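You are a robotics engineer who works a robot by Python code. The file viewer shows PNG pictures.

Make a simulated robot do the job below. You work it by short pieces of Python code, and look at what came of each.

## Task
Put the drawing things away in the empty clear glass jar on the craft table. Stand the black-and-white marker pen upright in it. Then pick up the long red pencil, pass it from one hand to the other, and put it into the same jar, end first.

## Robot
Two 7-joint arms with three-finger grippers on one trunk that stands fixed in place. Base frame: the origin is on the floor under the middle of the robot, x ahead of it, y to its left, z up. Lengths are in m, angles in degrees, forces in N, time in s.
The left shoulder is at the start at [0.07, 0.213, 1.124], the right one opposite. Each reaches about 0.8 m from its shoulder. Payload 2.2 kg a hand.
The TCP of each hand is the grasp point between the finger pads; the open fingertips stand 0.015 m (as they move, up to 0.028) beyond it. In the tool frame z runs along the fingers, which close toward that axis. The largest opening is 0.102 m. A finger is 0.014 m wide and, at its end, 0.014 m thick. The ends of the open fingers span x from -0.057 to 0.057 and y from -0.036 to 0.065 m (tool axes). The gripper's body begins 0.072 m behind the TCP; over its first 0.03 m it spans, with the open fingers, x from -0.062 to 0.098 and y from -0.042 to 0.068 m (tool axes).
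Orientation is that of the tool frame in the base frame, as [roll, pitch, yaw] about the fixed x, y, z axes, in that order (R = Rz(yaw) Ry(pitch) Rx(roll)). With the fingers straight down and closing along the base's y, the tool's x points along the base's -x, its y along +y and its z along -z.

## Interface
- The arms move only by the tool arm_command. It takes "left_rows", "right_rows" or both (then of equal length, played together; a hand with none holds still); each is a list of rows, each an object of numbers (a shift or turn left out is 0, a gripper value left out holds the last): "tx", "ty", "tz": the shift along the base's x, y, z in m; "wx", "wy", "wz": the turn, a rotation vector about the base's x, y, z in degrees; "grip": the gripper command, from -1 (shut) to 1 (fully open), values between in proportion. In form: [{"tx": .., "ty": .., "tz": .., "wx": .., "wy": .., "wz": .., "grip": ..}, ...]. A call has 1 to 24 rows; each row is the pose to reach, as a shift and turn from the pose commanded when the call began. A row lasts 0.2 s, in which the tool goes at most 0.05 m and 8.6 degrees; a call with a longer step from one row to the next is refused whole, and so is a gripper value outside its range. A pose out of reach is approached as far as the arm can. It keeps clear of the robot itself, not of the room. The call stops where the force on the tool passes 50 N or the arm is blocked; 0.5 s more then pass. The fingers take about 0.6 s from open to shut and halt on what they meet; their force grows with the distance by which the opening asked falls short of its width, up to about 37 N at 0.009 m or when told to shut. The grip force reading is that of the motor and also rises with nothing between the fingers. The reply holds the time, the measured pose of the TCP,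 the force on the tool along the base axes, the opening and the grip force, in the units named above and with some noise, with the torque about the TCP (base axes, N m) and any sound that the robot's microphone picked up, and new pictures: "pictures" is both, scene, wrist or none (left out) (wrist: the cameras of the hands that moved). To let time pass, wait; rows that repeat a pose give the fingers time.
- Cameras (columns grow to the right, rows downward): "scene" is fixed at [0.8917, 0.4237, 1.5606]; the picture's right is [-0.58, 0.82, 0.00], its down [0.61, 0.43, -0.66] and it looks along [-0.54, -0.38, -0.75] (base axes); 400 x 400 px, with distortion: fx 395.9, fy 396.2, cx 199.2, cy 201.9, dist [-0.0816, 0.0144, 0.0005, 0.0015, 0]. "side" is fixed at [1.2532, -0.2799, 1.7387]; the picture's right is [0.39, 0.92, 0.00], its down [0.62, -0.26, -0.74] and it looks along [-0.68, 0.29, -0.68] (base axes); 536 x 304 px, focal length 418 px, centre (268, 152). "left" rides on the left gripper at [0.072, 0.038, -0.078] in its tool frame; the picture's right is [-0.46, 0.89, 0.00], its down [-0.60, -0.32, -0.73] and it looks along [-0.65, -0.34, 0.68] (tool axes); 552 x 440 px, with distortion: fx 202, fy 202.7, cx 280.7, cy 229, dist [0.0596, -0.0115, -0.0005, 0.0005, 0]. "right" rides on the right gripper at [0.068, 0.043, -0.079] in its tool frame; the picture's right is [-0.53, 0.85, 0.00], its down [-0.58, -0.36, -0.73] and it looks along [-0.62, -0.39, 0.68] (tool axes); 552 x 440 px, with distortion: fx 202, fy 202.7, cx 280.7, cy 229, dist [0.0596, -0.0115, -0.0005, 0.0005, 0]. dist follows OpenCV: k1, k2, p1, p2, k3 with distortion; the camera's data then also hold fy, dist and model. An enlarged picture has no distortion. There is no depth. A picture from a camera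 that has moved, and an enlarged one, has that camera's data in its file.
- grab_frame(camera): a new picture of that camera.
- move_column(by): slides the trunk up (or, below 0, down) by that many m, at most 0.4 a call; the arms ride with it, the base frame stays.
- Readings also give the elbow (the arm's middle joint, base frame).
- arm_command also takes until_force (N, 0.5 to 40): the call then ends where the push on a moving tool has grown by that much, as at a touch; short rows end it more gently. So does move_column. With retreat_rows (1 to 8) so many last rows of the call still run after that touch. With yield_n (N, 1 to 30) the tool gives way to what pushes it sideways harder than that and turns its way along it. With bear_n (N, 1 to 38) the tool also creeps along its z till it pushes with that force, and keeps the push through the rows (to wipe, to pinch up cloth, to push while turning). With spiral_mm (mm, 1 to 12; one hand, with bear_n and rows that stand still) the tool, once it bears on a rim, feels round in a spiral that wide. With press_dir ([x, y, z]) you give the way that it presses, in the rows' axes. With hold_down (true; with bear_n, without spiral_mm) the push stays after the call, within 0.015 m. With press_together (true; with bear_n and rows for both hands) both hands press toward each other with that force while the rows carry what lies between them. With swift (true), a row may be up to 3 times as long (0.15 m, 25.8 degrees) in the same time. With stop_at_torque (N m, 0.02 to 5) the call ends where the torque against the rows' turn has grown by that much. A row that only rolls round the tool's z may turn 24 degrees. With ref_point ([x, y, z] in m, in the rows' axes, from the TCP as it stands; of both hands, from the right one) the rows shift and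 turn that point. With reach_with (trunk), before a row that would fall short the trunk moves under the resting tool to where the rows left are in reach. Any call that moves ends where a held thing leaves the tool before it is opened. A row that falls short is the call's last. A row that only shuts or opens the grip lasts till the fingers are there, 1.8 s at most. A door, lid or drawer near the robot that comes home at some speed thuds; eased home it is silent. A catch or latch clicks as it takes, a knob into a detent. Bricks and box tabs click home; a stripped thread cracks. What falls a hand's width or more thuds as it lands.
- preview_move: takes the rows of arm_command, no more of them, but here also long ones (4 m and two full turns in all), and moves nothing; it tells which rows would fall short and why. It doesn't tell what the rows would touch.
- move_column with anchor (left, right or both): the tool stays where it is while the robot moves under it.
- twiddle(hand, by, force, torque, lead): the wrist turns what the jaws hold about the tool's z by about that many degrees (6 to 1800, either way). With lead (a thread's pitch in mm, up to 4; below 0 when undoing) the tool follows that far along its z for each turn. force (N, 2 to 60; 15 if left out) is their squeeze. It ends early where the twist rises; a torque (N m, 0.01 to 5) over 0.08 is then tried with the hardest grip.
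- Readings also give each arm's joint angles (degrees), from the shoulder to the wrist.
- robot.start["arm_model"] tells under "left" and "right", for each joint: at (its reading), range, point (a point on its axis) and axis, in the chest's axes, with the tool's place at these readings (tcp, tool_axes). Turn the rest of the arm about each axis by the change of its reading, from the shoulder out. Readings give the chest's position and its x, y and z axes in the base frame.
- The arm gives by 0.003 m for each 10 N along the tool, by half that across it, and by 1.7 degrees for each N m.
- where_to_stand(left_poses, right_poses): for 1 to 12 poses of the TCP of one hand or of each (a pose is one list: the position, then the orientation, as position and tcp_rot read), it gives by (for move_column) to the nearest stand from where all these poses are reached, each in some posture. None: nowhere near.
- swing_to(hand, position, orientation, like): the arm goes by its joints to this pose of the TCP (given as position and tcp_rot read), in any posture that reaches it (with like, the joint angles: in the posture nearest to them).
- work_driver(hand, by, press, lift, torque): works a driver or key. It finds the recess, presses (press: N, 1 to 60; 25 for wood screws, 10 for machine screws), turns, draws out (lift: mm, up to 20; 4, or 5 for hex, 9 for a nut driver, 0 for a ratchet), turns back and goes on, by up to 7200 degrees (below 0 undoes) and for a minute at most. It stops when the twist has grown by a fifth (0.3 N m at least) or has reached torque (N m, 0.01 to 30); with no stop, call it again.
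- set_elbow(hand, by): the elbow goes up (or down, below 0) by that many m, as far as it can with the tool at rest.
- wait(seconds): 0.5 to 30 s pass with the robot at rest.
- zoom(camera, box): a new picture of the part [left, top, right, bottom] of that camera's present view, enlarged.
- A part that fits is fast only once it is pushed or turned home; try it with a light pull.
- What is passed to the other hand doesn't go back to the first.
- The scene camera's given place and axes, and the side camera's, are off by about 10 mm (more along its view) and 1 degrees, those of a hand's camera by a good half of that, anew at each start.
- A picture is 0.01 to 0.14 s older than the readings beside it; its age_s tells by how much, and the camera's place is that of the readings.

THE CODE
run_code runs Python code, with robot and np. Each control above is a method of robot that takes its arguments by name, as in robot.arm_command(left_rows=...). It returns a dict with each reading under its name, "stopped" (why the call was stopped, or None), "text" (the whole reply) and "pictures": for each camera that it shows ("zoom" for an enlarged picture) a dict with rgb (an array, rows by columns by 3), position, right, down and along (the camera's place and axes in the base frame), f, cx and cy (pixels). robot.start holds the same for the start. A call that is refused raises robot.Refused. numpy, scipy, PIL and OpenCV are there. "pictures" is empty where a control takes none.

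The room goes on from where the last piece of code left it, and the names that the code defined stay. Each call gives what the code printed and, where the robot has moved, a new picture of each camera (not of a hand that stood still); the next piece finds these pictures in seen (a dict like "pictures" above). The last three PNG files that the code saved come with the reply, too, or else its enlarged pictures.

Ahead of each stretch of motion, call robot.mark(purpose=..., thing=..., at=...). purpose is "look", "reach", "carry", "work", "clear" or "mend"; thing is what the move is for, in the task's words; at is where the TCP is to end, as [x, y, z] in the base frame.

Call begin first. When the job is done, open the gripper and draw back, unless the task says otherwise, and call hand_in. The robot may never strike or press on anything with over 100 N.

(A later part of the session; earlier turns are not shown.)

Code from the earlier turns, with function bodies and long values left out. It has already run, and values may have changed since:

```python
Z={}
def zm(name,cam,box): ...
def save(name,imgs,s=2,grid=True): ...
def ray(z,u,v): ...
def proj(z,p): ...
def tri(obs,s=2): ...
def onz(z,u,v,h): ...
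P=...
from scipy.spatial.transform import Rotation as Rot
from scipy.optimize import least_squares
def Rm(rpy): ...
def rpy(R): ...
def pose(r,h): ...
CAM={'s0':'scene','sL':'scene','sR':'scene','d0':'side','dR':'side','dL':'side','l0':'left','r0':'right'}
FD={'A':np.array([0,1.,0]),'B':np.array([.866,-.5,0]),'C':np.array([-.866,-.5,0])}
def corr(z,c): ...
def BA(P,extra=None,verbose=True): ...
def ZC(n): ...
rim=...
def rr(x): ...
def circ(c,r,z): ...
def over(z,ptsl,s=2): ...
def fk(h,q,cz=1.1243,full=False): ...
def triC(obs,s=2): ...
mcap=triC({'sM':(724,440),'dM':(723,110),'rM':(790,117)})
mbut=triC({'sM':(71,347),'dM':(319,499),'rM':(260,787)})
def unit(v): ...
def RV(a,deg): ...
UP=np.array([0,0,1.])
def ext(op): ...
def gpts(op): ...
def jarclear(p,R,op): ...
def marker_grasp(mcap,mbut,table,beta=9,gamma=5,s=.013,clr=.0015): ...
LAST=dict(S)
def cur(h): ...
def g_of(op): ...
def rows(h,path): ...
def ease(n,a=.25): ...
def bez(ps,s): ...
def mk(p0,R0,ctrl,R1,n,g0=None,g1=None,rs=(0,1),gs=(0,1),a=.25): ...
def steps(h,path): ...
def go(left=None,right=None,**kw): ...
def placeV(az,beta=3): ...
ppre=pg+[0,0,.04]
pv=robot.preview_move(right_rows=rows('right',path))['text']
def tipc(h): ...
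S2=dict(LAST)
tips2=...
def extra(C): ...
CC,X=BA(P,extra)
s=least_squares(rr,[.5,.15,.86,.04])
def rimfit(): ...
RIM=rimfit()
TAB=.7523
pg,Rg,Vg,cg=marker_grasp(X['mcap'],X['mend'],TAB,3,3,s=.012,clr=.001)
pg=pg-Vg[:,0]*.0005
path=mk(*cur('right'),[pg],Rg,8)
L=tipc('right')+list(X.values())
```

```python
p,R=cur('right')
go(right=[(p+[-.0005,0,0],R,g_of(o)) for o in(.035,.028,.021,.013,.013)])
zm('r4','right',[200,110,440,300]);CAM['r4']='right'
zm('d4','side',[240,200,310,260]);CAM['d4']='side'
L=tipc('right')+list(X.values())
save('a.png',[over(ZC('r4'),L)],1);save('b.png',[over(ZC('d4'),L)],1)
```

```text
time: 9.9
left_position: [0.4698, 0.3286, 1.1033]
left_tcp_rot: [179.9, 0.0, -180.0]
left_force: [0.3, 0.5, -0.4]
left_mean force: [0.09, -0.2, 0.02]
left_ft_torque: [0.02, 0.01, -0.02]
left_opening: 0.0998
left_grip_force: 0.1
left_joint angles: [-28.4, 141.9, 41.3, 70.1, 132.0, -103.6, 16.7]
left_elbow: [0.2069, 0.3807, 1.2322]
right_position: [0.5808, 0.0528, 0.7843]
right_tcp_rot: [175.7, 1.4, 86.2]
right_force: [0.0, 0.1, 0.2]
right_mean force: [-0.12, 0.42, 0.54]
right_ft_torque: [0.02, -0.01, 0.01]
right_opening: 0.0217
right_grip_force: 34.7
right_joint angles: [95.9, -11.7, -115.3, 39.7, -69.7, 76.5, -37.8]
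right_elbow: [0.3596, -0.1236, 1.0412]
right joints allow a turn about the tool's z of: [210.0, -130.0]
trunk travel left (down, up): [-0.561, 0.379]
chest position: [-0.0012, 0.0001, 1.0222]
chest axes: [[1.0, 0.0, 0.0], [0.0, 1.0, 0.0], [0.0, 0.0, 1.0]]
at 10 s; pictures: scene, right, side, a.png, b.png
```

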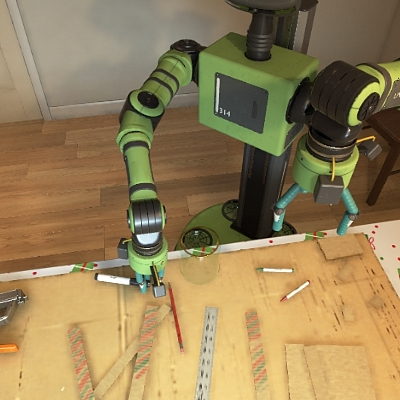

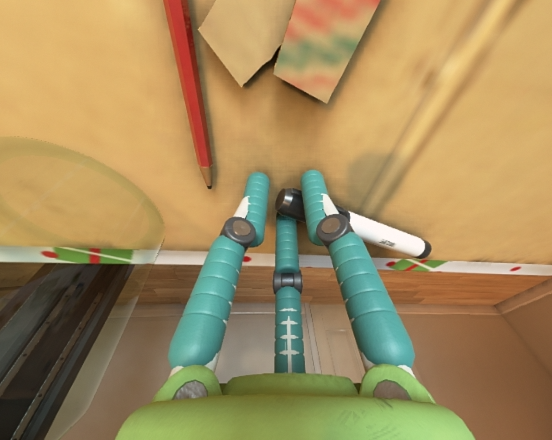

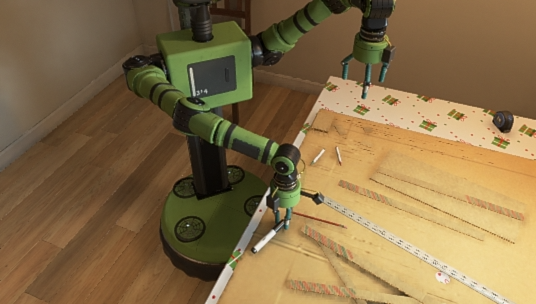

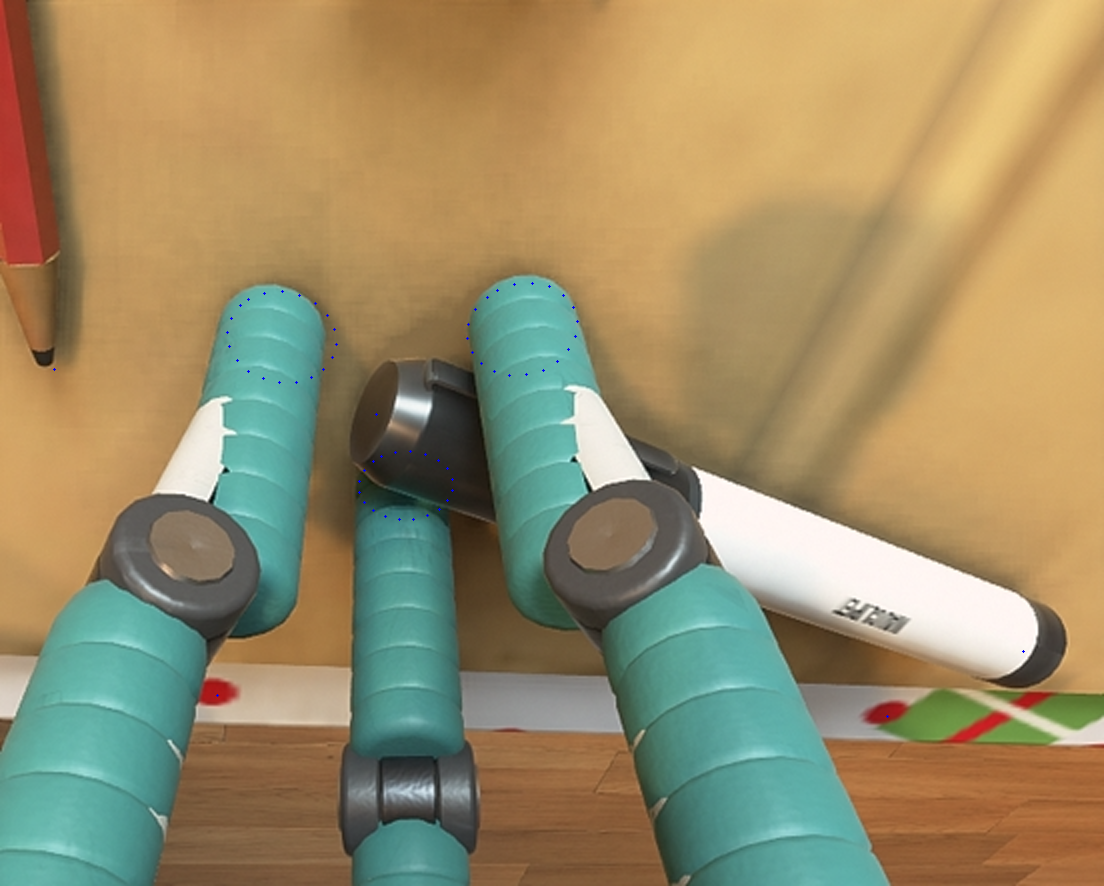

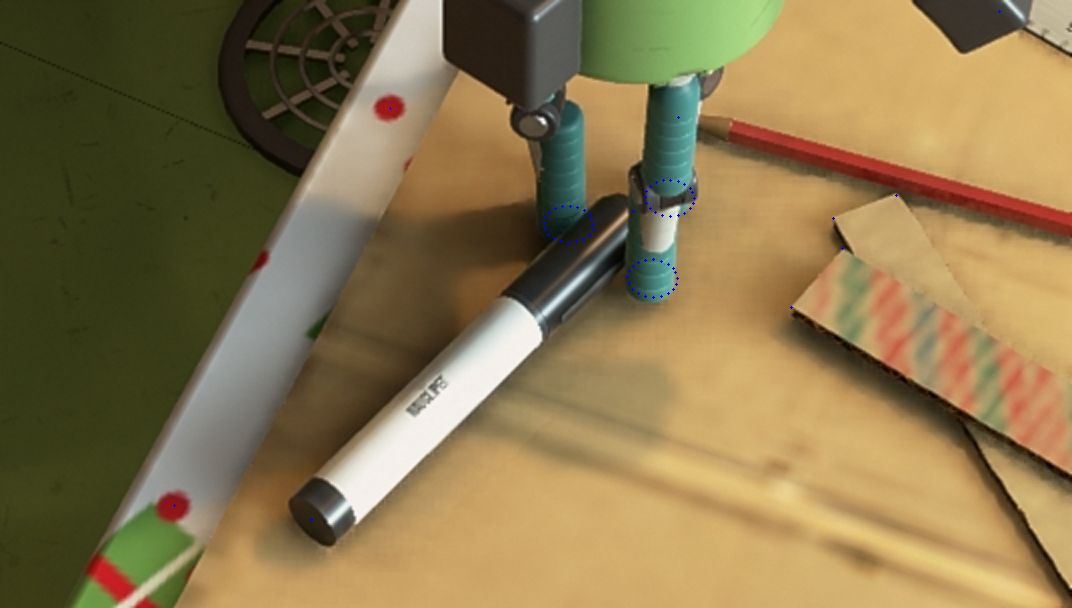

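```python
p,R=cur('right')
capT=R.T@(X['mcap']+Vg[:,0]*.001-p);butT=R.T@(X['mend']-p);print(capT,butT)
robot.mark(purpose='carry',thing='black-and-white marker pen',at=[0.47,0.08,0.89])
go(right=mk(p,R,[p+[0,-.005,.05]],R,5))
zm('r5','right',[200,110,440,300]);CAM['r5']='right'
zm('d5','side',[235,180,315,260]);CAM['d5']='side'
p,R=cur('right');L=tipc('right')+[p+R@capT,p+R@butT]
save('a.png',[over(ZC('r5'),L)],1);save('b.png',[over(ZC('d5'),L)],1)
```

```text
[ 0.00146639 -0.0038634   0.0224132 ] [-0.11536537  0.06493967  0.03081733]
time: 11.4
left_position: [0.4699, 0.3287, 1.1032]
left_tcp_rot: [179.9, 0.0, -180.0]
left_force: [-0.2, -0.2, 0.7]
left_ft_torque: [0.0, -0.01, 0.0]
left_opening: 0.0998
left_grip_force: 0.1
left_joint angles: [-28.4, 141.9, 41.3, 70.1, 132.1, -103.6, 16.7]
left_elbow: [0.2069, 0.3807, 1.2322]
right_position: [0.5786, 0.047, 0.8319]
right_tcp_rot: [175.7, 1.4, 86.2]
right_force: [-0.6, -0.1, -1.1]
right_ft_torque: [0.0, 0.0, -0.06]
right_opening: 0.0217
right_grip_force: 34.8
right_joint angles: [101.3, -9.7, -112.8, 42.5, -68.2, 80.7, -37.5]
right_elbow: [0.3585, -0.1359, 1.0698]
right joints allow a turn about the tool's z of: [220.0, -130.0]
trunk travel left (down, up): [-0.561, 0.379]
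chest position: [-0.0011, 0.0001, 1.0222]
chest axes: [[1.0, 0.0, -0.0001], [0.0, 1.0, 0.0], [0.0001, 0.0, 1.0]]
at 11 s; pictures: scene, right, side, a.png, b.png
```

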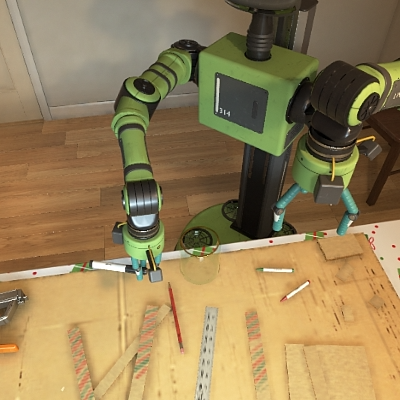

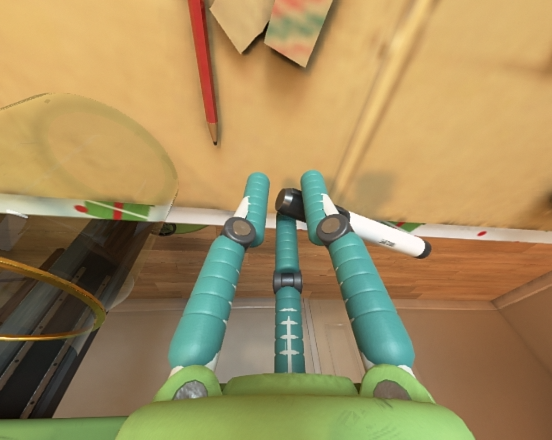

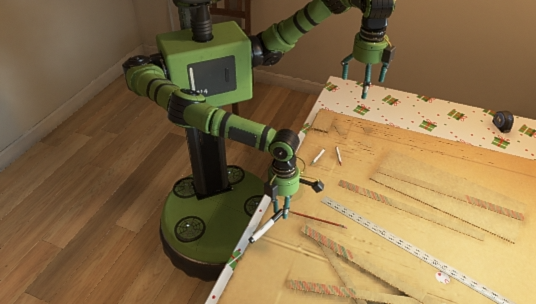

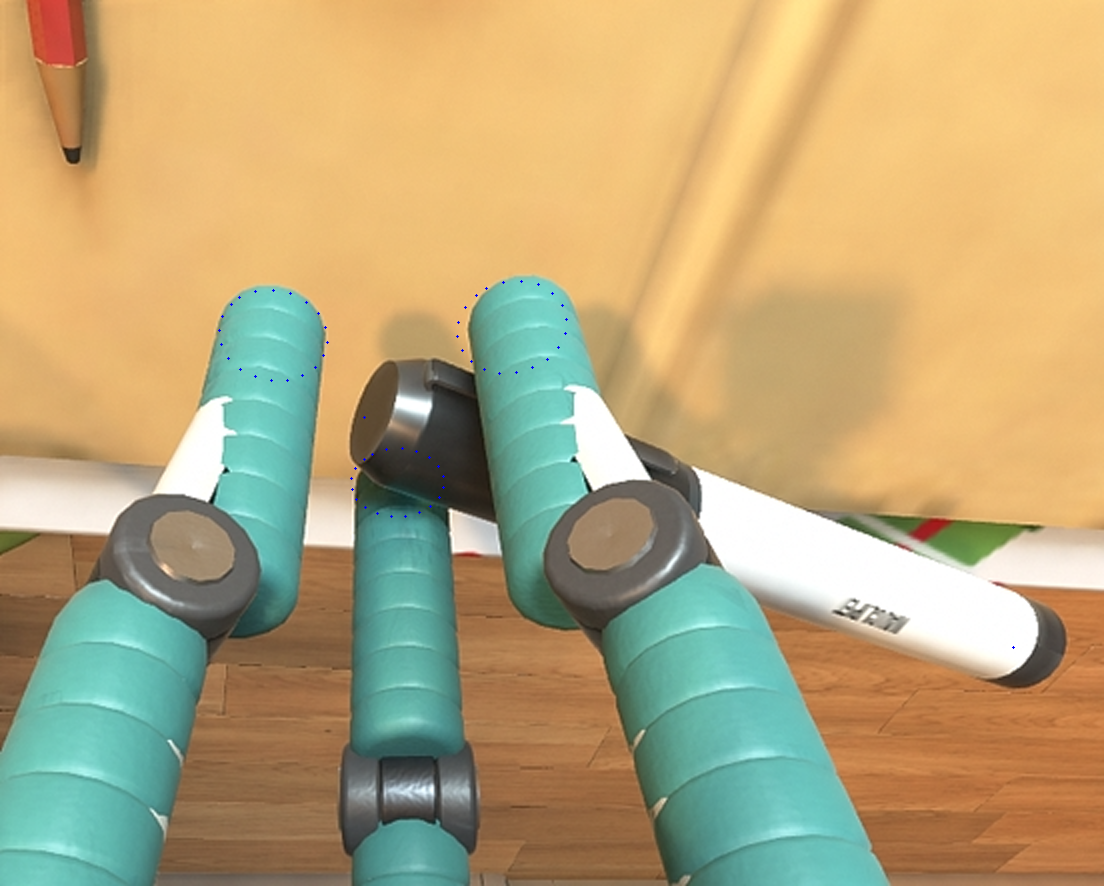

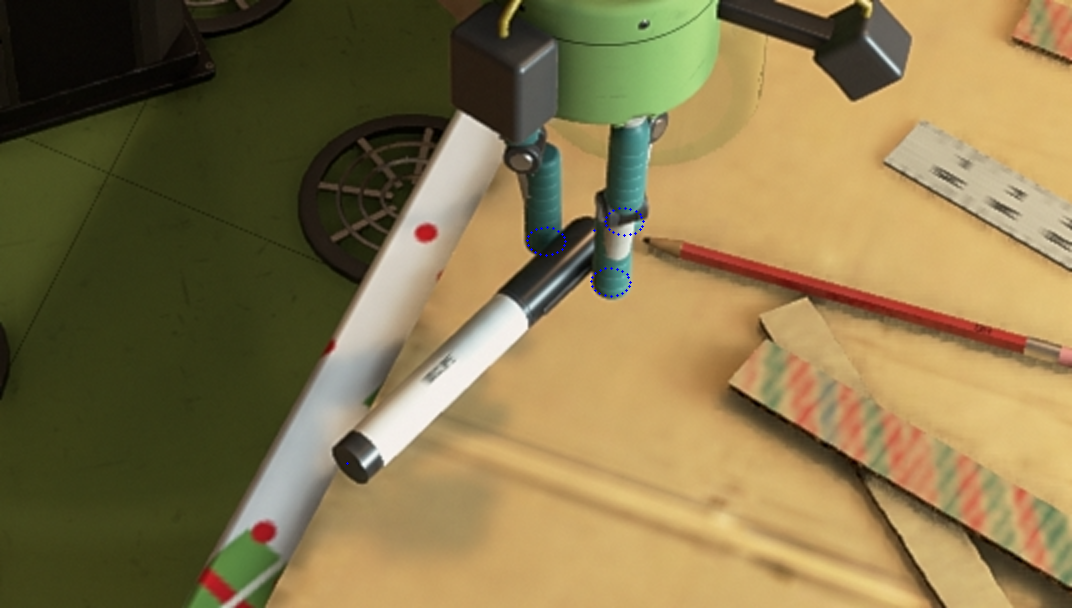

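```python
def upright(az,capT,butT):
    u=unit(capT-butT);f=unit(UP-u*(UP@u));a=np.radians(az);d=np.array([np.cos(a),np.sin(a),0])
    return np.stack([d,np.cross(UP,d),UP],1)@np.stack([f,np.cross(u,f),u],1).T,d
Rpl,dpl=upright(90,capT,butT)
for u in(0,.008,.012,.016,.02):
    b=np.r_[RIM[:2],.757]-dpl*u
    print(u,[round(jarclear(b-Rpl@butT,Rpl,o),4) for o in(.0217,.03,.034)])
bpl=np.r_[RIM[:2],.757]-dpl*.016;ppl=bpl-Rpl@butT
pab=ppl+[0,0,.128]
p,R=cur('right')
path=mk(p,R,[p+[-.01,-.01,.17],pab+[.02,-.01,.05],pab],Rpl,17,rs=(.03,.97))
def seg_jar(a,b):
    q=a+(b-a)*np.linspace(0,1,30)[:,None];r=np.hypot(q[:,0]-RIM[0],q[:,1]-RIM[1])
    prof=np.array([[.0455,z] for z in np.arange(.752,.85,.002)]+[[.0455-.004*s,.85+.014*s] for s in np.linspace(0,1,9)])
    return np.min(np.hypot(r[:,None]-prof[:,0],q[:,2:]-prof[:,1]))-.0017
print(steps('right',path),[(round(jarclear(a,b,.022),3),round(seg_jar(a+b@capT,a+b@butT)-.009,3),round((a+b@butT)[2],3)) for a,b,_ in path])
pv=robot.preview_move(right_rows=rows('right',path+[(ppl,Rpl,None)]))['text'];print(pv)
assert pv=='every row is in reach' and min(seg_jar(a+b@capT,a+b@butT)-.009 for a,b,_ in path)>.012
robot.mark(purpose='carry',thing='black-and-white marker pen',at=[float(v) for v in ppl])
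go(right=path);print(pab,rpy(Rpl))
def zat(name,cam,pt,half):
    z=robot.grab_frame(camera=cam)['pictures'][cam];u,v=proj(corr(z,CC[cam]),pt);H,W=z['rgb'].shape[:2]
    zm(name,cam,[max(0,int(u-half)),max(0,int(v-half)),min(W,int(u+half)),min(H,int(v+half))]);CAM[name]=cam;return ZC(name)
p,R=cur('right');L=tipc('right')+[p+R@capT,p+R@butT,circ(RIM,RIM[3],RIM[2])]
c=p+R@butT+[0,0,.04]
save('a.png',[over(zat('s6','scene',c,65),L)],1);save('b.png',[over(zat('d6','side',c,45),L)],1)
zm('r6','right',[240,150,500,340]);CAM['r6']='right';save('c.png',[over(ZC('r6'),L)],1)
```

```text
0 [np.float64(0.0026), np.float64(0.0017), np.float64(0.0013)]
0.008 [np.float64(0.0068), np.float64(0.0054), np.float64(0.0045)]
0.012 [np.float64(0.0078), np.float64(0.0057), np.float64(0.0043)]
0.016 [np.float64(0.0072), np.float64(0.0049), np.float64(0.004)]
0.02 [np.float64(0.0074), np.float64(0.0052), np.float64(0.0039)]
(np.float64(0.0206), np.float64(7.7)) [(np.float64(0.046), np.float64(0.069), np.float64(0.811)), (np.float64(0.047), np.float64(0.069), np.float64(0.817)), (np.float64(0.051), np.float64(0.067), np.float64(0.819)), (np.float64(0.055), np.float64(0.064), np.float64(0.822)), (np.float64(0.054), np.float64(0.062), np.float64(0.826)), (np.float64(0.057), np.float64(0.064), np.float64(0.832)), (np.float64(0.066), np.float64(0.069), np.float64(0.838)), (np.float64(0.073), np.float64(0.079), np.float64(0.846)), (np.float64(0.084), np.float64(0.084), np.float64(0.854)), (np.float64(0.097), np.float64(0.08), np.float64(0.865)), (np.float64(0.112), np.float64(0.069), np.float64(0.876)), (np.float64(0.128), np.float64(0.049), np.float64(0.888)), (np.float64(0.143), np.float64(0.03), np.float64(0.897)), (np.float64(0.141), np.float64(0.024), np.float64(0.899)), (np.float64(0.126), np.float64(0.025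), np.float64(0.893)), (np.float64(0.119), np.float64(0.023), np.float64(0.887)), (np.float64(0.117), np.float64(0.022), np.float64(0.885))]
every row is in reach
time: 15.3
left_position: [0.4698, 0.3286, 1.1032]
left_tcp_rot: [179.9, 0.0, -179.9]
left_force: [0.6, 0.3, 0.5]
left_ft_torque: [0.0, 0.01, -0.01]
left_opening: 0.0998
left_grip_force: 0.0
left_joint angles: [-28.4, 141.8, 41.2, 70.5, 132.0, -103.4, 16.8]
left_elbow: [0.2058, 0.3842, 1.2337]
right_position: [0.4762, 0.0818, 1.0185]
right_tcp_rot: [-97.2, -59.3, 6.2]
right_force: [-0.2, 0.5, 0.1]
right_ft_torque: [-0.03, -0.04, -0.01]
right_opening: 0.0217
right_grip_force: 34.9
right_joint angles: [80.8, 35.5, -76.3, 100.7, -31.3, 29.3, -32.8]
right_elbow: [0.3291, -0.3649, 0.9901]
right joints allow a turn about the tool's z of: [280.0, -160.0]
trunk travel left (down, up): [-0.561, 0.379]
chest position: [0.0004, 0.0011, 1.0251]
chest axes: [[1.0, 0.0, 0.0], [0.0, 1.0, 0.0], [0.0, 0.0, 1.0]]
[0.4755866  0.08029114 1.01901479] [-96.96404475 -59.32000993   5.99696468]
at 15 s; pictures: scene, right, side, a.png, b.png, c.png
```

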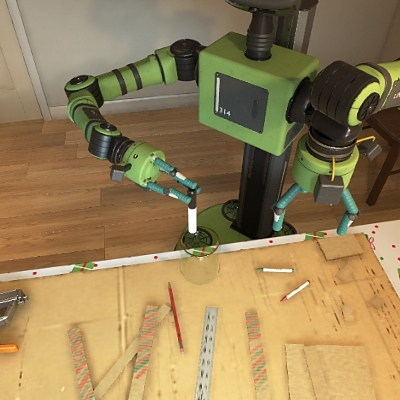

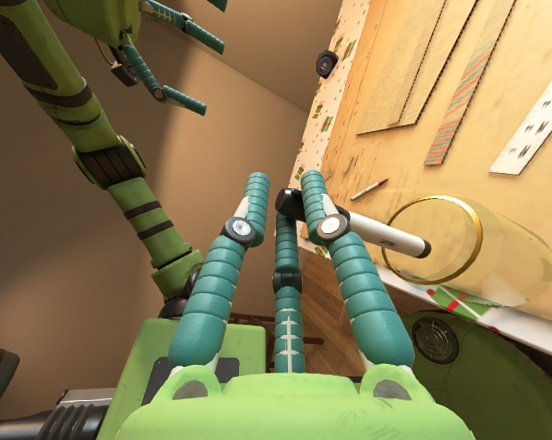

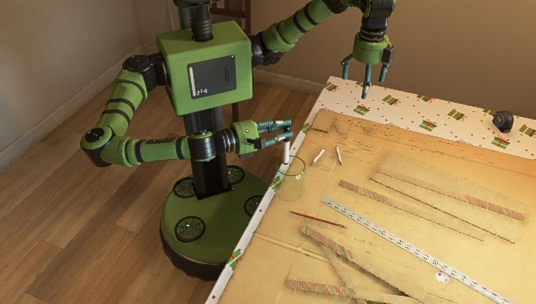

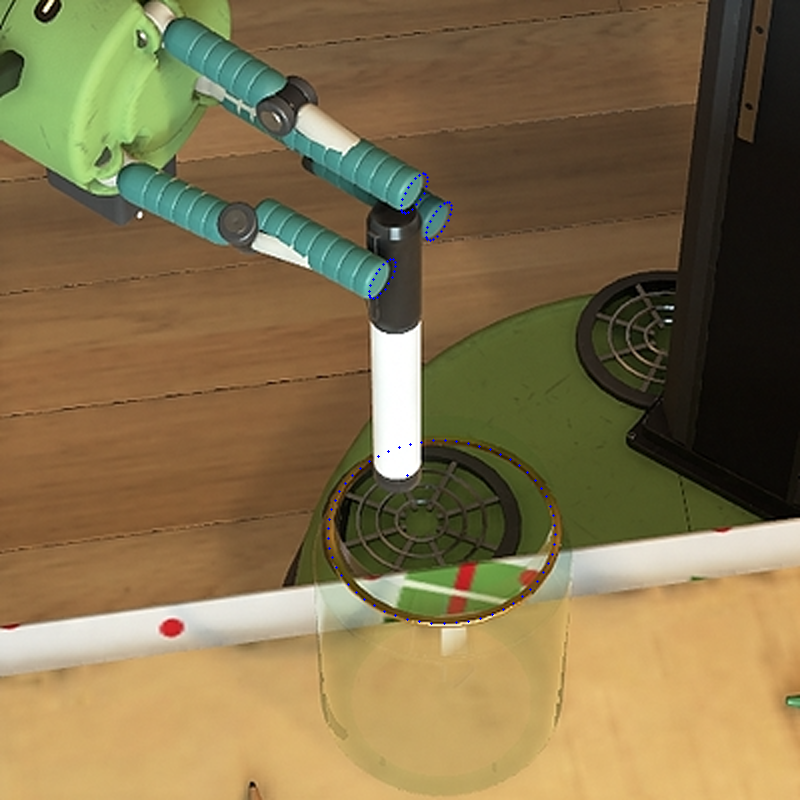

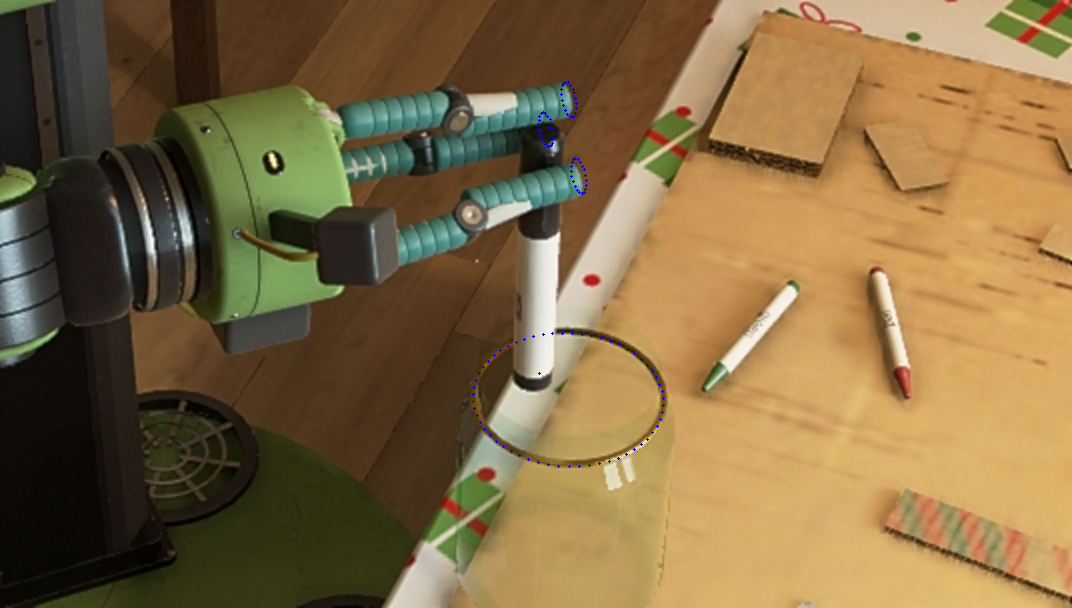

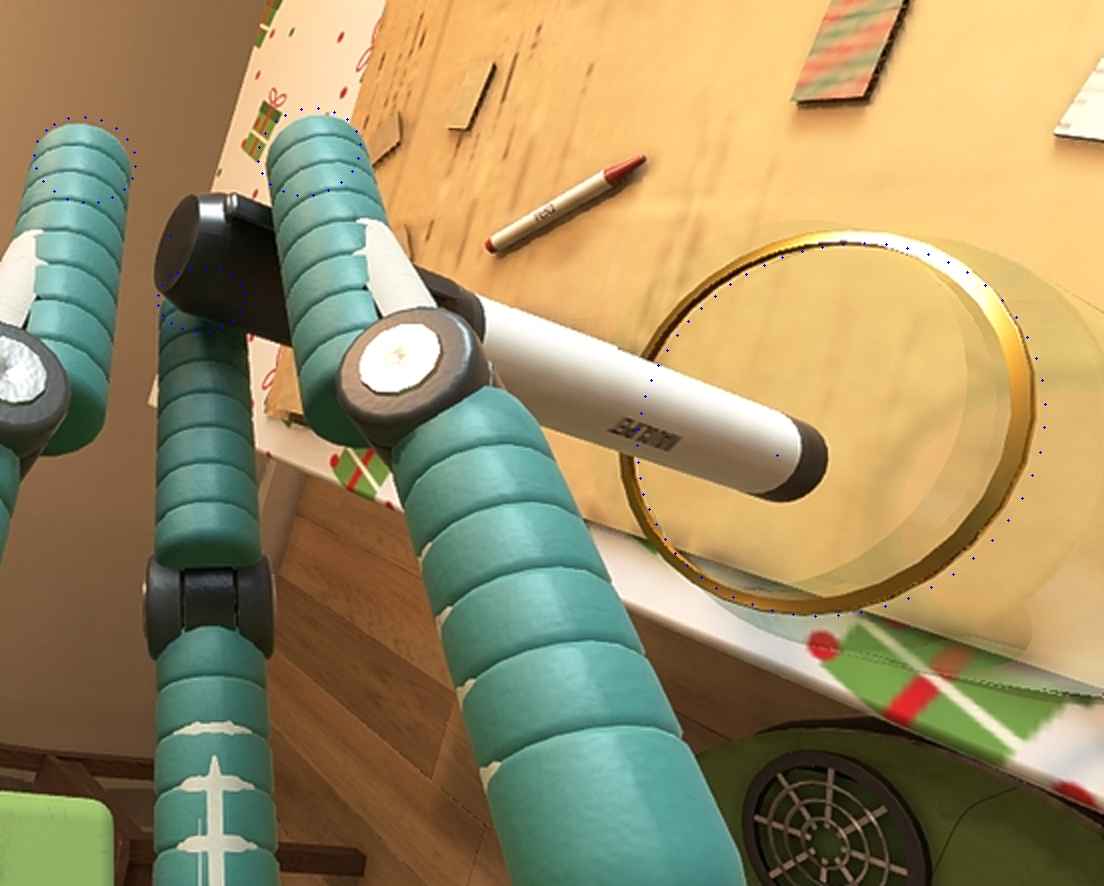

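```python
c_=triC({'s6':(394,222),'d6':(543,133)});b_=triC({'s6':(397,474),'d6':(533,376)})
print('tilt',np.degrees(unit(c_-b_)[:2]),np.linalg.norm(c_-b_))
p,R=cur('right')
u_=unit(unit(R.T@(c_-b_))*.7+unit(capT-butT)*.3);butT=capT-u_*.136
rim['r6']=[(850,238),(1022,390),(800,606),(628,470),(700,293),(950,548)]
RIM=rimfit()
Rpl,dpl=upright(90,capT,butT)
bpl=np.r_[RIM[:2],.757]-dpl*.015;ppl=bpl-Rpl@butT
assert np.degrees(Rot.from_matrix(Rpl@R.T).magnitude())<4
go(right=mk(p,R,[ppl+[0,0,.012]],Rpl,8));print(ppl)
p,R=cur('right');L=tipc('right')+[p+R@capT,p+R@butT,circ(RIM,RIM[3],RIM[2])]
c=p+R@butT+[0,0,.07]
save('a.png',[over(zat('s7','scene',c,45),L)],1);save('b.png',[over(zat('d7','side',c,32),L)],1)
zm('r7','right',[230,90,500,310]);CAM['r7']='right';save('c.png',[over(ZC('r7'),L)],1)
```

```text
[0.4745 0.1016 1.017 ] {'s6': array([ 1.2, -4.7]), 'd6': array([1.7, 3.5])}
[0.4749 0.1008 0.8847] {'s6': array([ 0.2, -0.8]), 'd6': array([0.3, 0.7])}
tilt [-0.172275    0.36035049] 0.13229274044406117
[0.47245094 0.12044125 0.86380609 0.04138186] [1.9 0.2 0.7 0.3 0.3 0.  0.7 0.2 0.9 1.2 1.5 2.5 1.3 2.1 3.4 3.1 1.7 2.
 2.5 2.2 0.2 1.6 1.4 0.5 3.2 1.4 2.6 2.4 3.5]
time: 17.2
left_position: [0.4698, 0.3286, 1.1033]
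left_tcp_rot: [179.9, 0.0, -180.0]
left_force: [0.0, -0.1, -0.2]
left_ft_torque: [0.0, 0.01, 0.0]
left_opening: 0.0998
left_grip_force: 0.1
left_joint angles: [-28.4, 141.8, 41.2, 70.4, 132.0, -103.4, 16.8]
left_elbow: [0.2058, 0.3842, 1.2337]
right_position: [0.4746, 0.0843, 0.904]
right_tcp_rot: [-96.1, -59.1, 5.4]
right_force: [0.8, 0.2, 0.5]
right_ft_torque: [0.01, -0.01, -0.01]
right_opening: 0.0217
right_grip_force: 34.2
right_joint angles: [62.9, 33.4, -73.6, 96.9, -33.6, 31.2, -47.8]
right_elbow: [0.3107, -0.3529, 0.9112]
right joints allow a turn about the tool's z of: [290.0, -150.0]
trunk travel left (down, up): [-0.561, 0.379]
chest position: [0.0004, 0.001, 1.0251]
chest axes: [[1.0, 0.0, 0.0], [0.0, 1.0, 0.0001], [0.0, -0.0001, 1.0]]
[0.47502875 0.08287663 0.89109731]
at 17 s; pictures: scene, right, side, a.png, b.png, c.png
```

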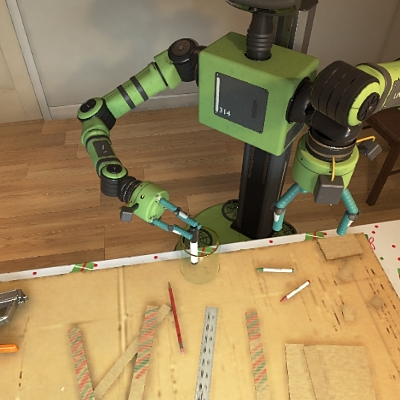

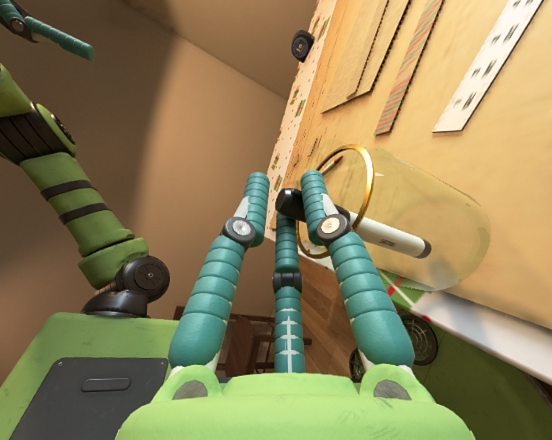

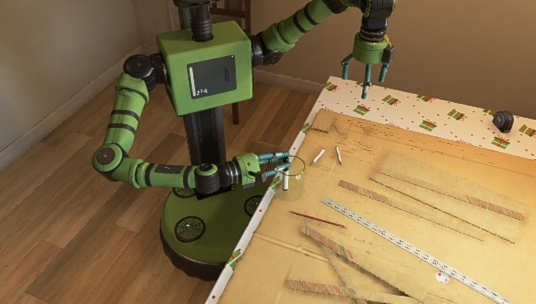

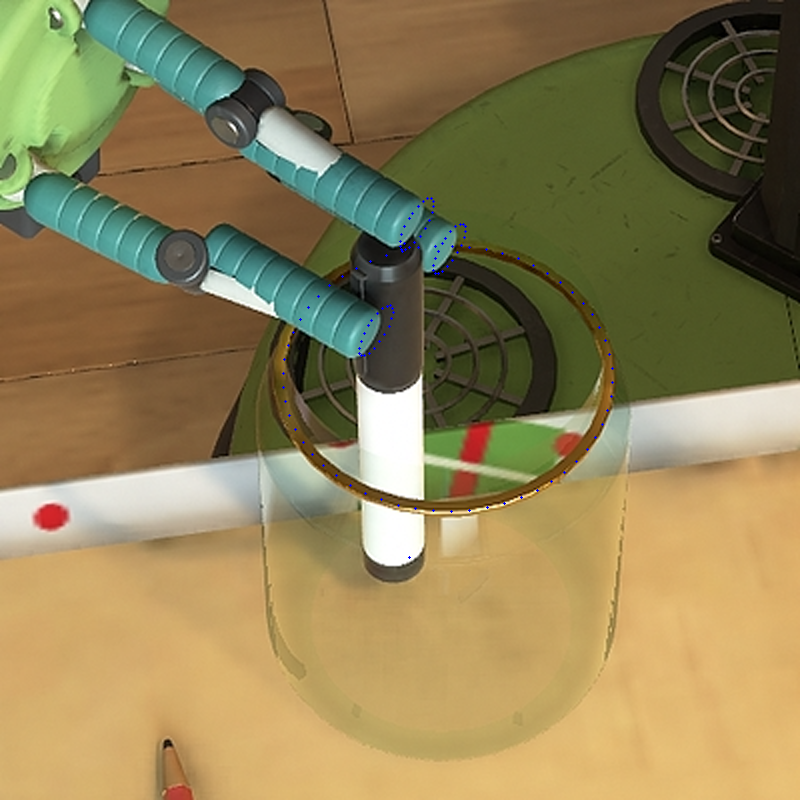

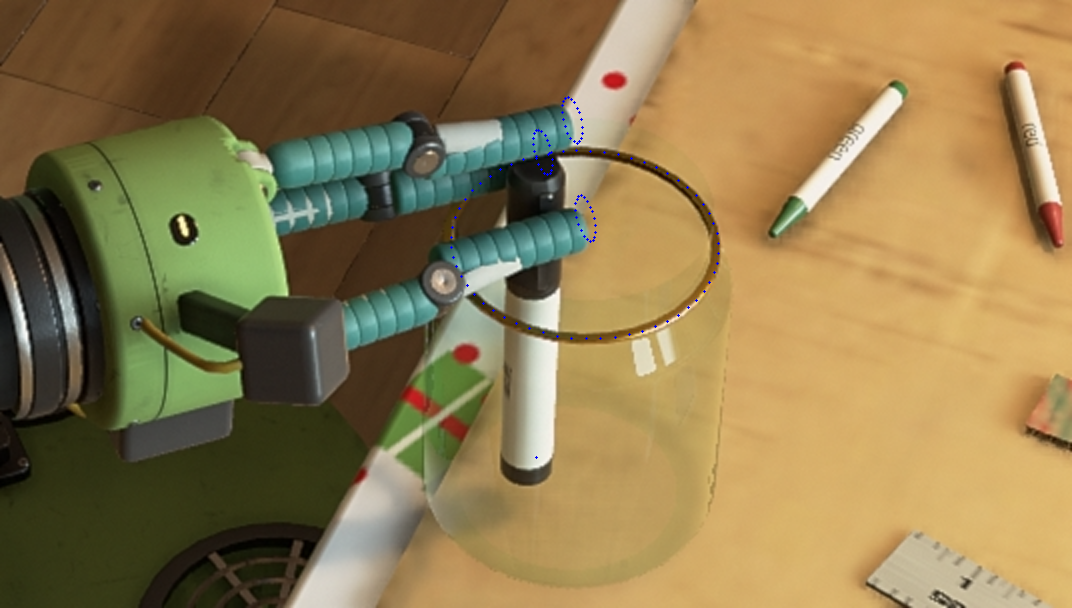

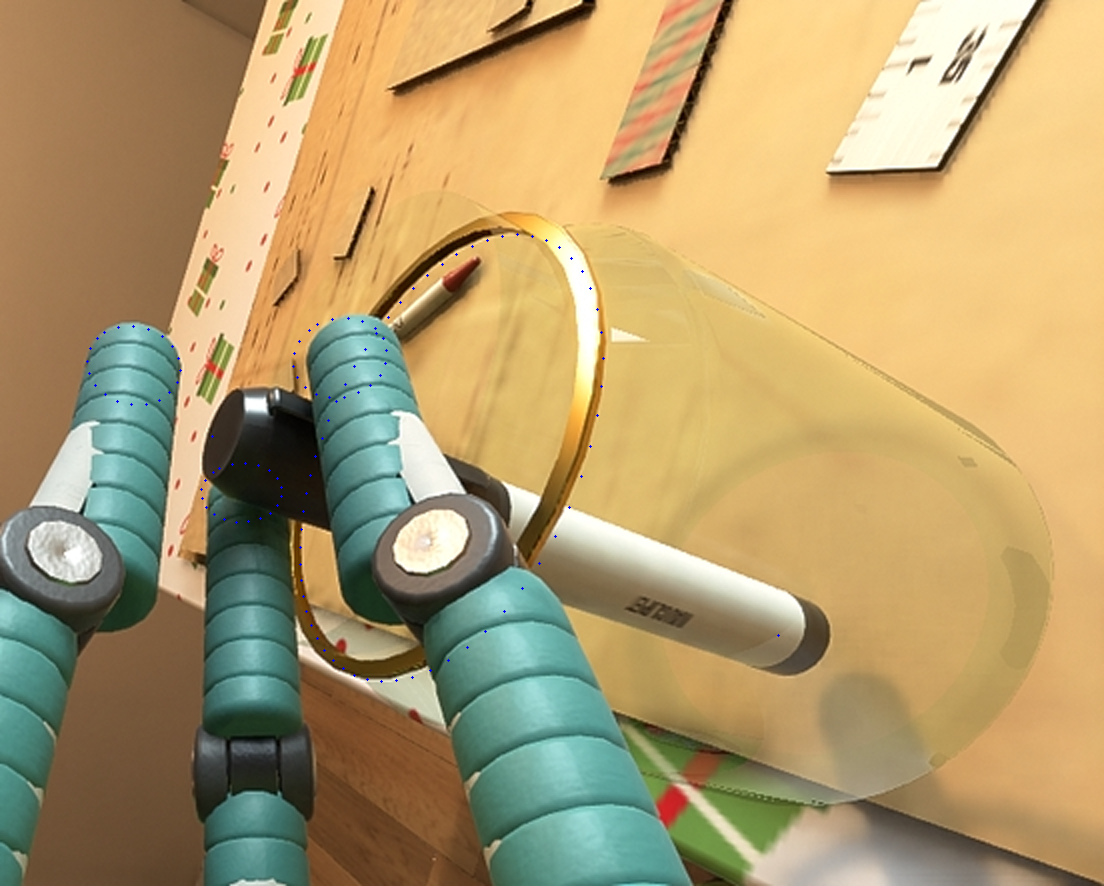

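```python
c_=triC({'s7':(386,254),'d7':(537,171)});b_=triC({'s7':(394,556),'d7':(526,466)})
print('tilt',np.degrees(unit(c_-b_)[:2]),np.linalg.norm(c_-b_))
p,R=cur('right')
go(right=[(p+[0,0,-d],R,None) for d in(.003,.006,.008,.0095,.011,.0122,.0134,.0146)],until_force=2.5)
p,R=cur('right');L=[]
c=p+R@butT+[0,0,.07]
save('a.png',[over(zat('s7','scene',c,45),L)],1);save('b.png',[over(zat('d7','side',c,32),L)],1)
zm('r7','right',[230,90,500,310]);CAM['r7']='right';save('c.png',[over(ZC('r7'),L)],1)
```

```text
[0.4735 0.1028 0.901 ] {'s7': array([ 0.6, -2.1]), 'd7': array([0.7, 1.6])}
[0.473  0.1033 0.7685] {'s7': array([ 0.1, -0.2]), 'd7': array([-0.1,  0.2])}
tilt [ 0.24588249 -0.22536752] 0.1325695061007556
time: 18.6
left_position: [0.4697, 0.3286, 1.1032]
left_tcp_rot: [179.9, 0.0, -180.0]
left_force: [1.3, -0.1, 0.9]
left_ft_torque: [0.02, 0.02, 0.01]
left_opening: 0.0998
left_grip_force: 0.1
left_joint angles: [-28.4, 141.8, 41.2, 70.5, 132.0, -103.4, 16.8]
left_elbow: [0.2058, 0.3842, 1.2337]
right_position: [0.4753, 0.0826, 0.8993]
right_tcp_rot: [-96.1, -59.1, 5.4]
right_force: [1.0, 0.5, -0.1]
right_ft_torque: [0.0, -0.01, 0.01]
right_opening: 0.0217
right_grip_force: 34.1
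right_joint angles: [62.2, 33.3, -73.3, 96.5, -33.7, 31.6, -48.4]
right_elbow: [0.3121, -0.3566, 0.9065]
right joints allow a turn about the tool's z of: [290.0, -140.0]
trunk travel left (down, up): [-0.563, 0.377]
chest position: [0.0003, 0.0011, 1.025]
chest axes: [[1.0, 0.0, 0.0001], [0.0, 1.0, 0.0], [-0.0001, 0.0, 1.0]]
stopped in row 5 (right hand): the force on the tool changed by as much as was asked; the commanded pose now lies on the row's line, as far along as the tool got
at 19 s; pictures: scene, right, side, a.png, b.png, c.png
```

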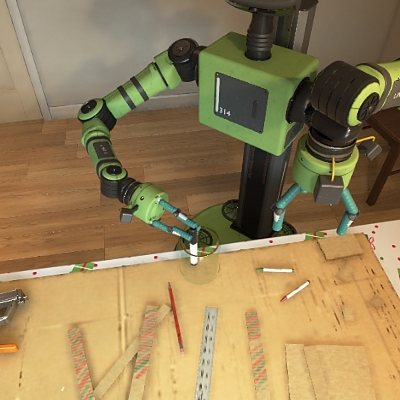

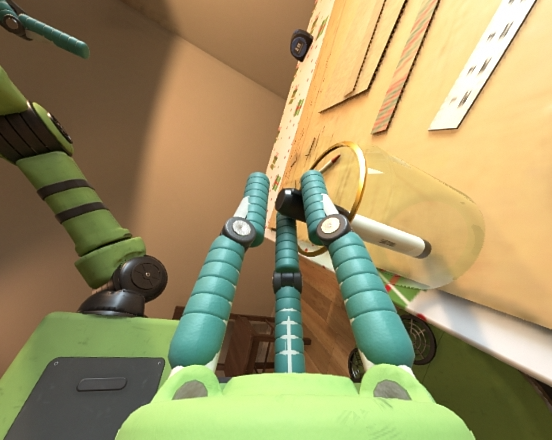

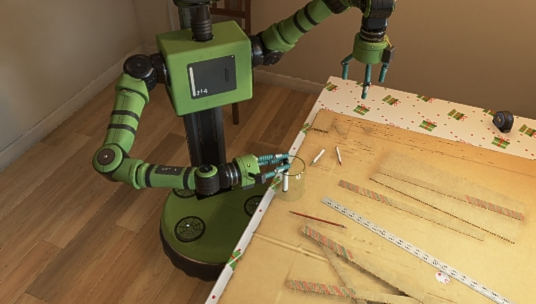

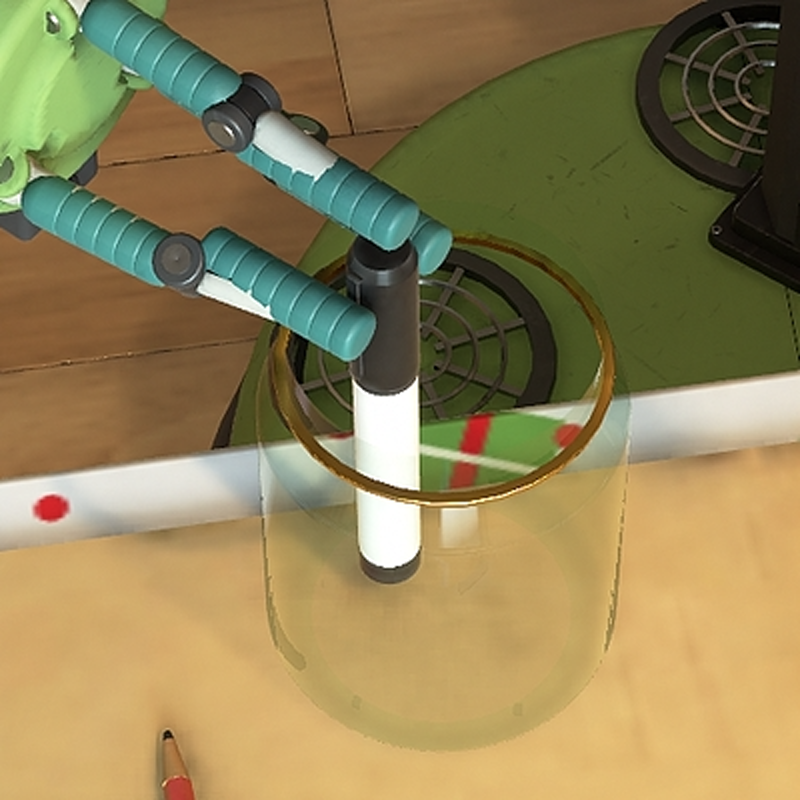

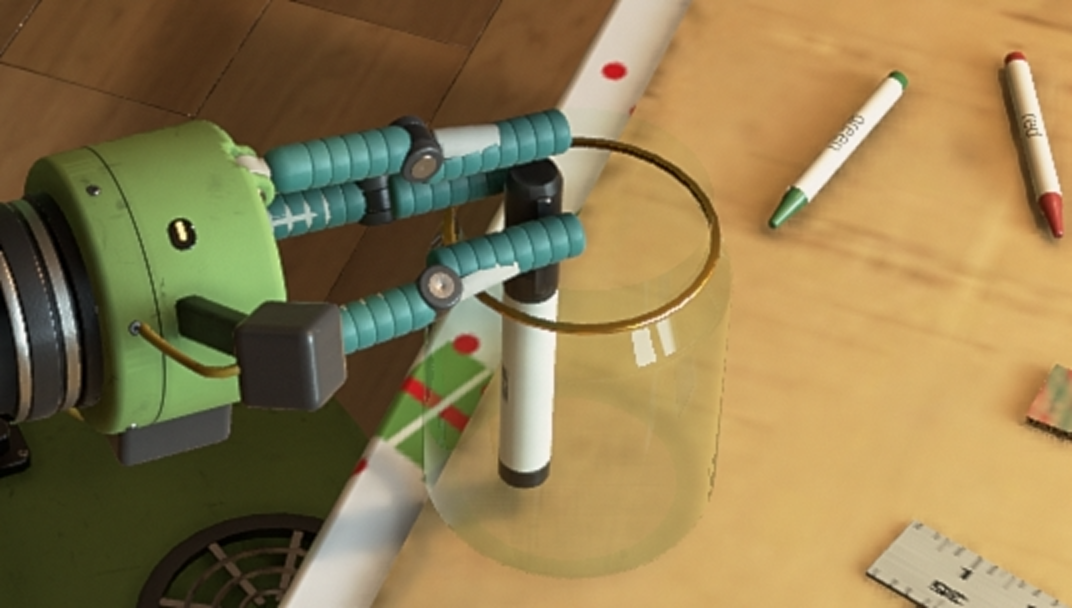

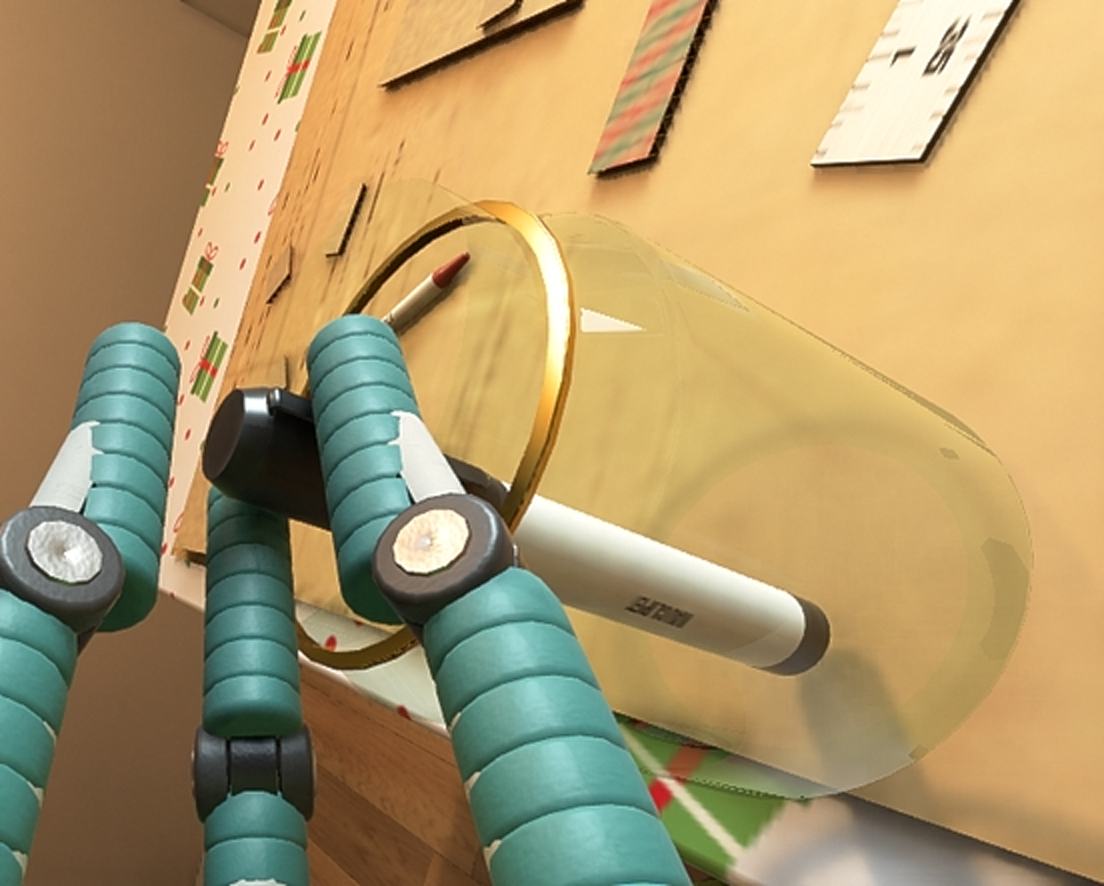

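```python
MK=np.array([0.4737,0.102])
def align(a,b):
    a=unit(a);b=unit(b);v=np.cross(a,b);s=np.linalg.norm(v)
    return np.eye(3) if s<1e-9 else Rot.from_rotvec(v/s*np.arctan2(s,a@b)).as_matrix()
def dirv(az,el): az,el=np.radians([az,el]);return np.array([np.cos(el)*np.cos(az),np.cos(el)*np.sin(az),np.sin(el)])
eH=dirv(75,-25);tipH=np.array([.535,.05,1.01])
p,R=cur('right');RH=align(R[:,2],eH)@R;pw=tipH-eH*.055
rel=[(p,R,g_of(o)) for o in(.022,.028,.034,.04)]
path=mk(p,R,[p+[0,-.045,.05],pw],RH,9,rs=(.2,1),a=.35)
eI=dirv(0,-75);RI=align(eH,eI)@RH;pI=np.array([.475,.124,.89])-eI*.163
eF=dirv(0,-66);RF=align(eI,eF)@RI;pF=np.array([.485,.124,.762])-eF*.163
print(steps('right',path),robot.preview_move(right_rows=rows('right',path+[(tipH+eH*.012,RH,None)]+mk(tipH+eH*.012,RH,[pI],RI,8)+[(pF,RF,None)]))['text'])
robot.mark(purpose='clear',thing='black-and-white marker pen',at=[float(v) for v in pw])
r=go(right=rel)
assert r['right_opening']>.033 and not r['stopped']
go(right=path)
c=np.r_[RIM[:2],.83]
save('a.png',[over(zat('s8','scene',c,45),[])],1);save('b.png',[over(zat('d8','side',c,32),[])],1)
```

```text
(np.float64(0.0283), np.float64(5.62)) every row is in reach
time: 19.8
left_position: [0.4678, 0.3279, 1.1037]
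left_tcp_rot: [179.9, 0.1, -180.0]
left_force: [0.0, 0.5, 0.2]
left_mean force: [-0.02, 0.02, 0.17]
left_ft_torque: [0.01, -0.01, -0.02]
left_opening: 0.0998
left_grip_force: 0.0
left_joint angles: [-28.4, 141.8, 41.2, 70.5, 132.0, -103.3, 16.9]
left_elbow: [0.2074, 0.3827, 1.2328]
right_position: [0.4751, 0.0828, 0.9033]
right_tcp_rot: [-95.6, -59.5, 5.1]
right_force: [-0.8, 0.5, 6.6]
right_mean force: [-0.2, -0.6, 3.74]
right_ft_torque: [0.07, -0.04, 0.04]
right_opening: 0.0372
right_grip_force: 0.1
right_joint angles: [62.1, 33.5, -73.0, 96.8, -33.7, 31.5, -48.5]
right_elbow: [0.3098, -0.354, 0.9063]
right joints allow a turn about the tool's z of: [290.0, -140.0]
trunk travel left (down, up): [-0.563, 0.377]
chest position: [-0.0001, 0.0009, 1.0251]
chest axes: [[1.0, 0.0, 0.0006], [0.0, 1.0, 0.0002], [-0.0006, -0.0002, 1.0]]
time: 22.2
left_position: [0.4689, 0.3279, 1.1039]
left_tcp_rot: [179.9, 0.0, -180.0]
left_force: [-0.5, -0.2, -0.5]
left_ft_torque: [-0.01, 0.03, 0.01]
left_opening: 0.0998
left_grip_force: 0.0
left_joint angles: [-28.4, 141.8, 41.2, 70.4, 132.0, -103.4, 16.8]
left_elbow: [0.2074, 0.3827, 1.2328]
right_position: [0.523, -0.0003, 1.0283]
right_tcp_rot: [-136.3, -53.6, 24.6]
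right_force: [-0.6, 0.2, 0.2]
right_ft_torque: [0.02, -0.02, -0.01]
right_opening: 0.0377
right_grip_force: 0.0
right_joint angles: [106.6, 44.1, -94.3, 101.1, -48.5, 34.7, -4.7]
right_elbow: [0.2988, -0.4015, 1.0895]
right joints allow a turn about the tool's z of: [240.0, -180.0]
trunk travel left (down, up): [-0.563, 0.377]
chest position: [0.0004, 0.0011, 1.0251]
chest axes: [[1.0, 0.0, 0.0], [0.0, 1.0, 0.0], [0.0, 0.0, 1.0]]
at 22 s; pictures: scene, right, side, a.png, b.png
```

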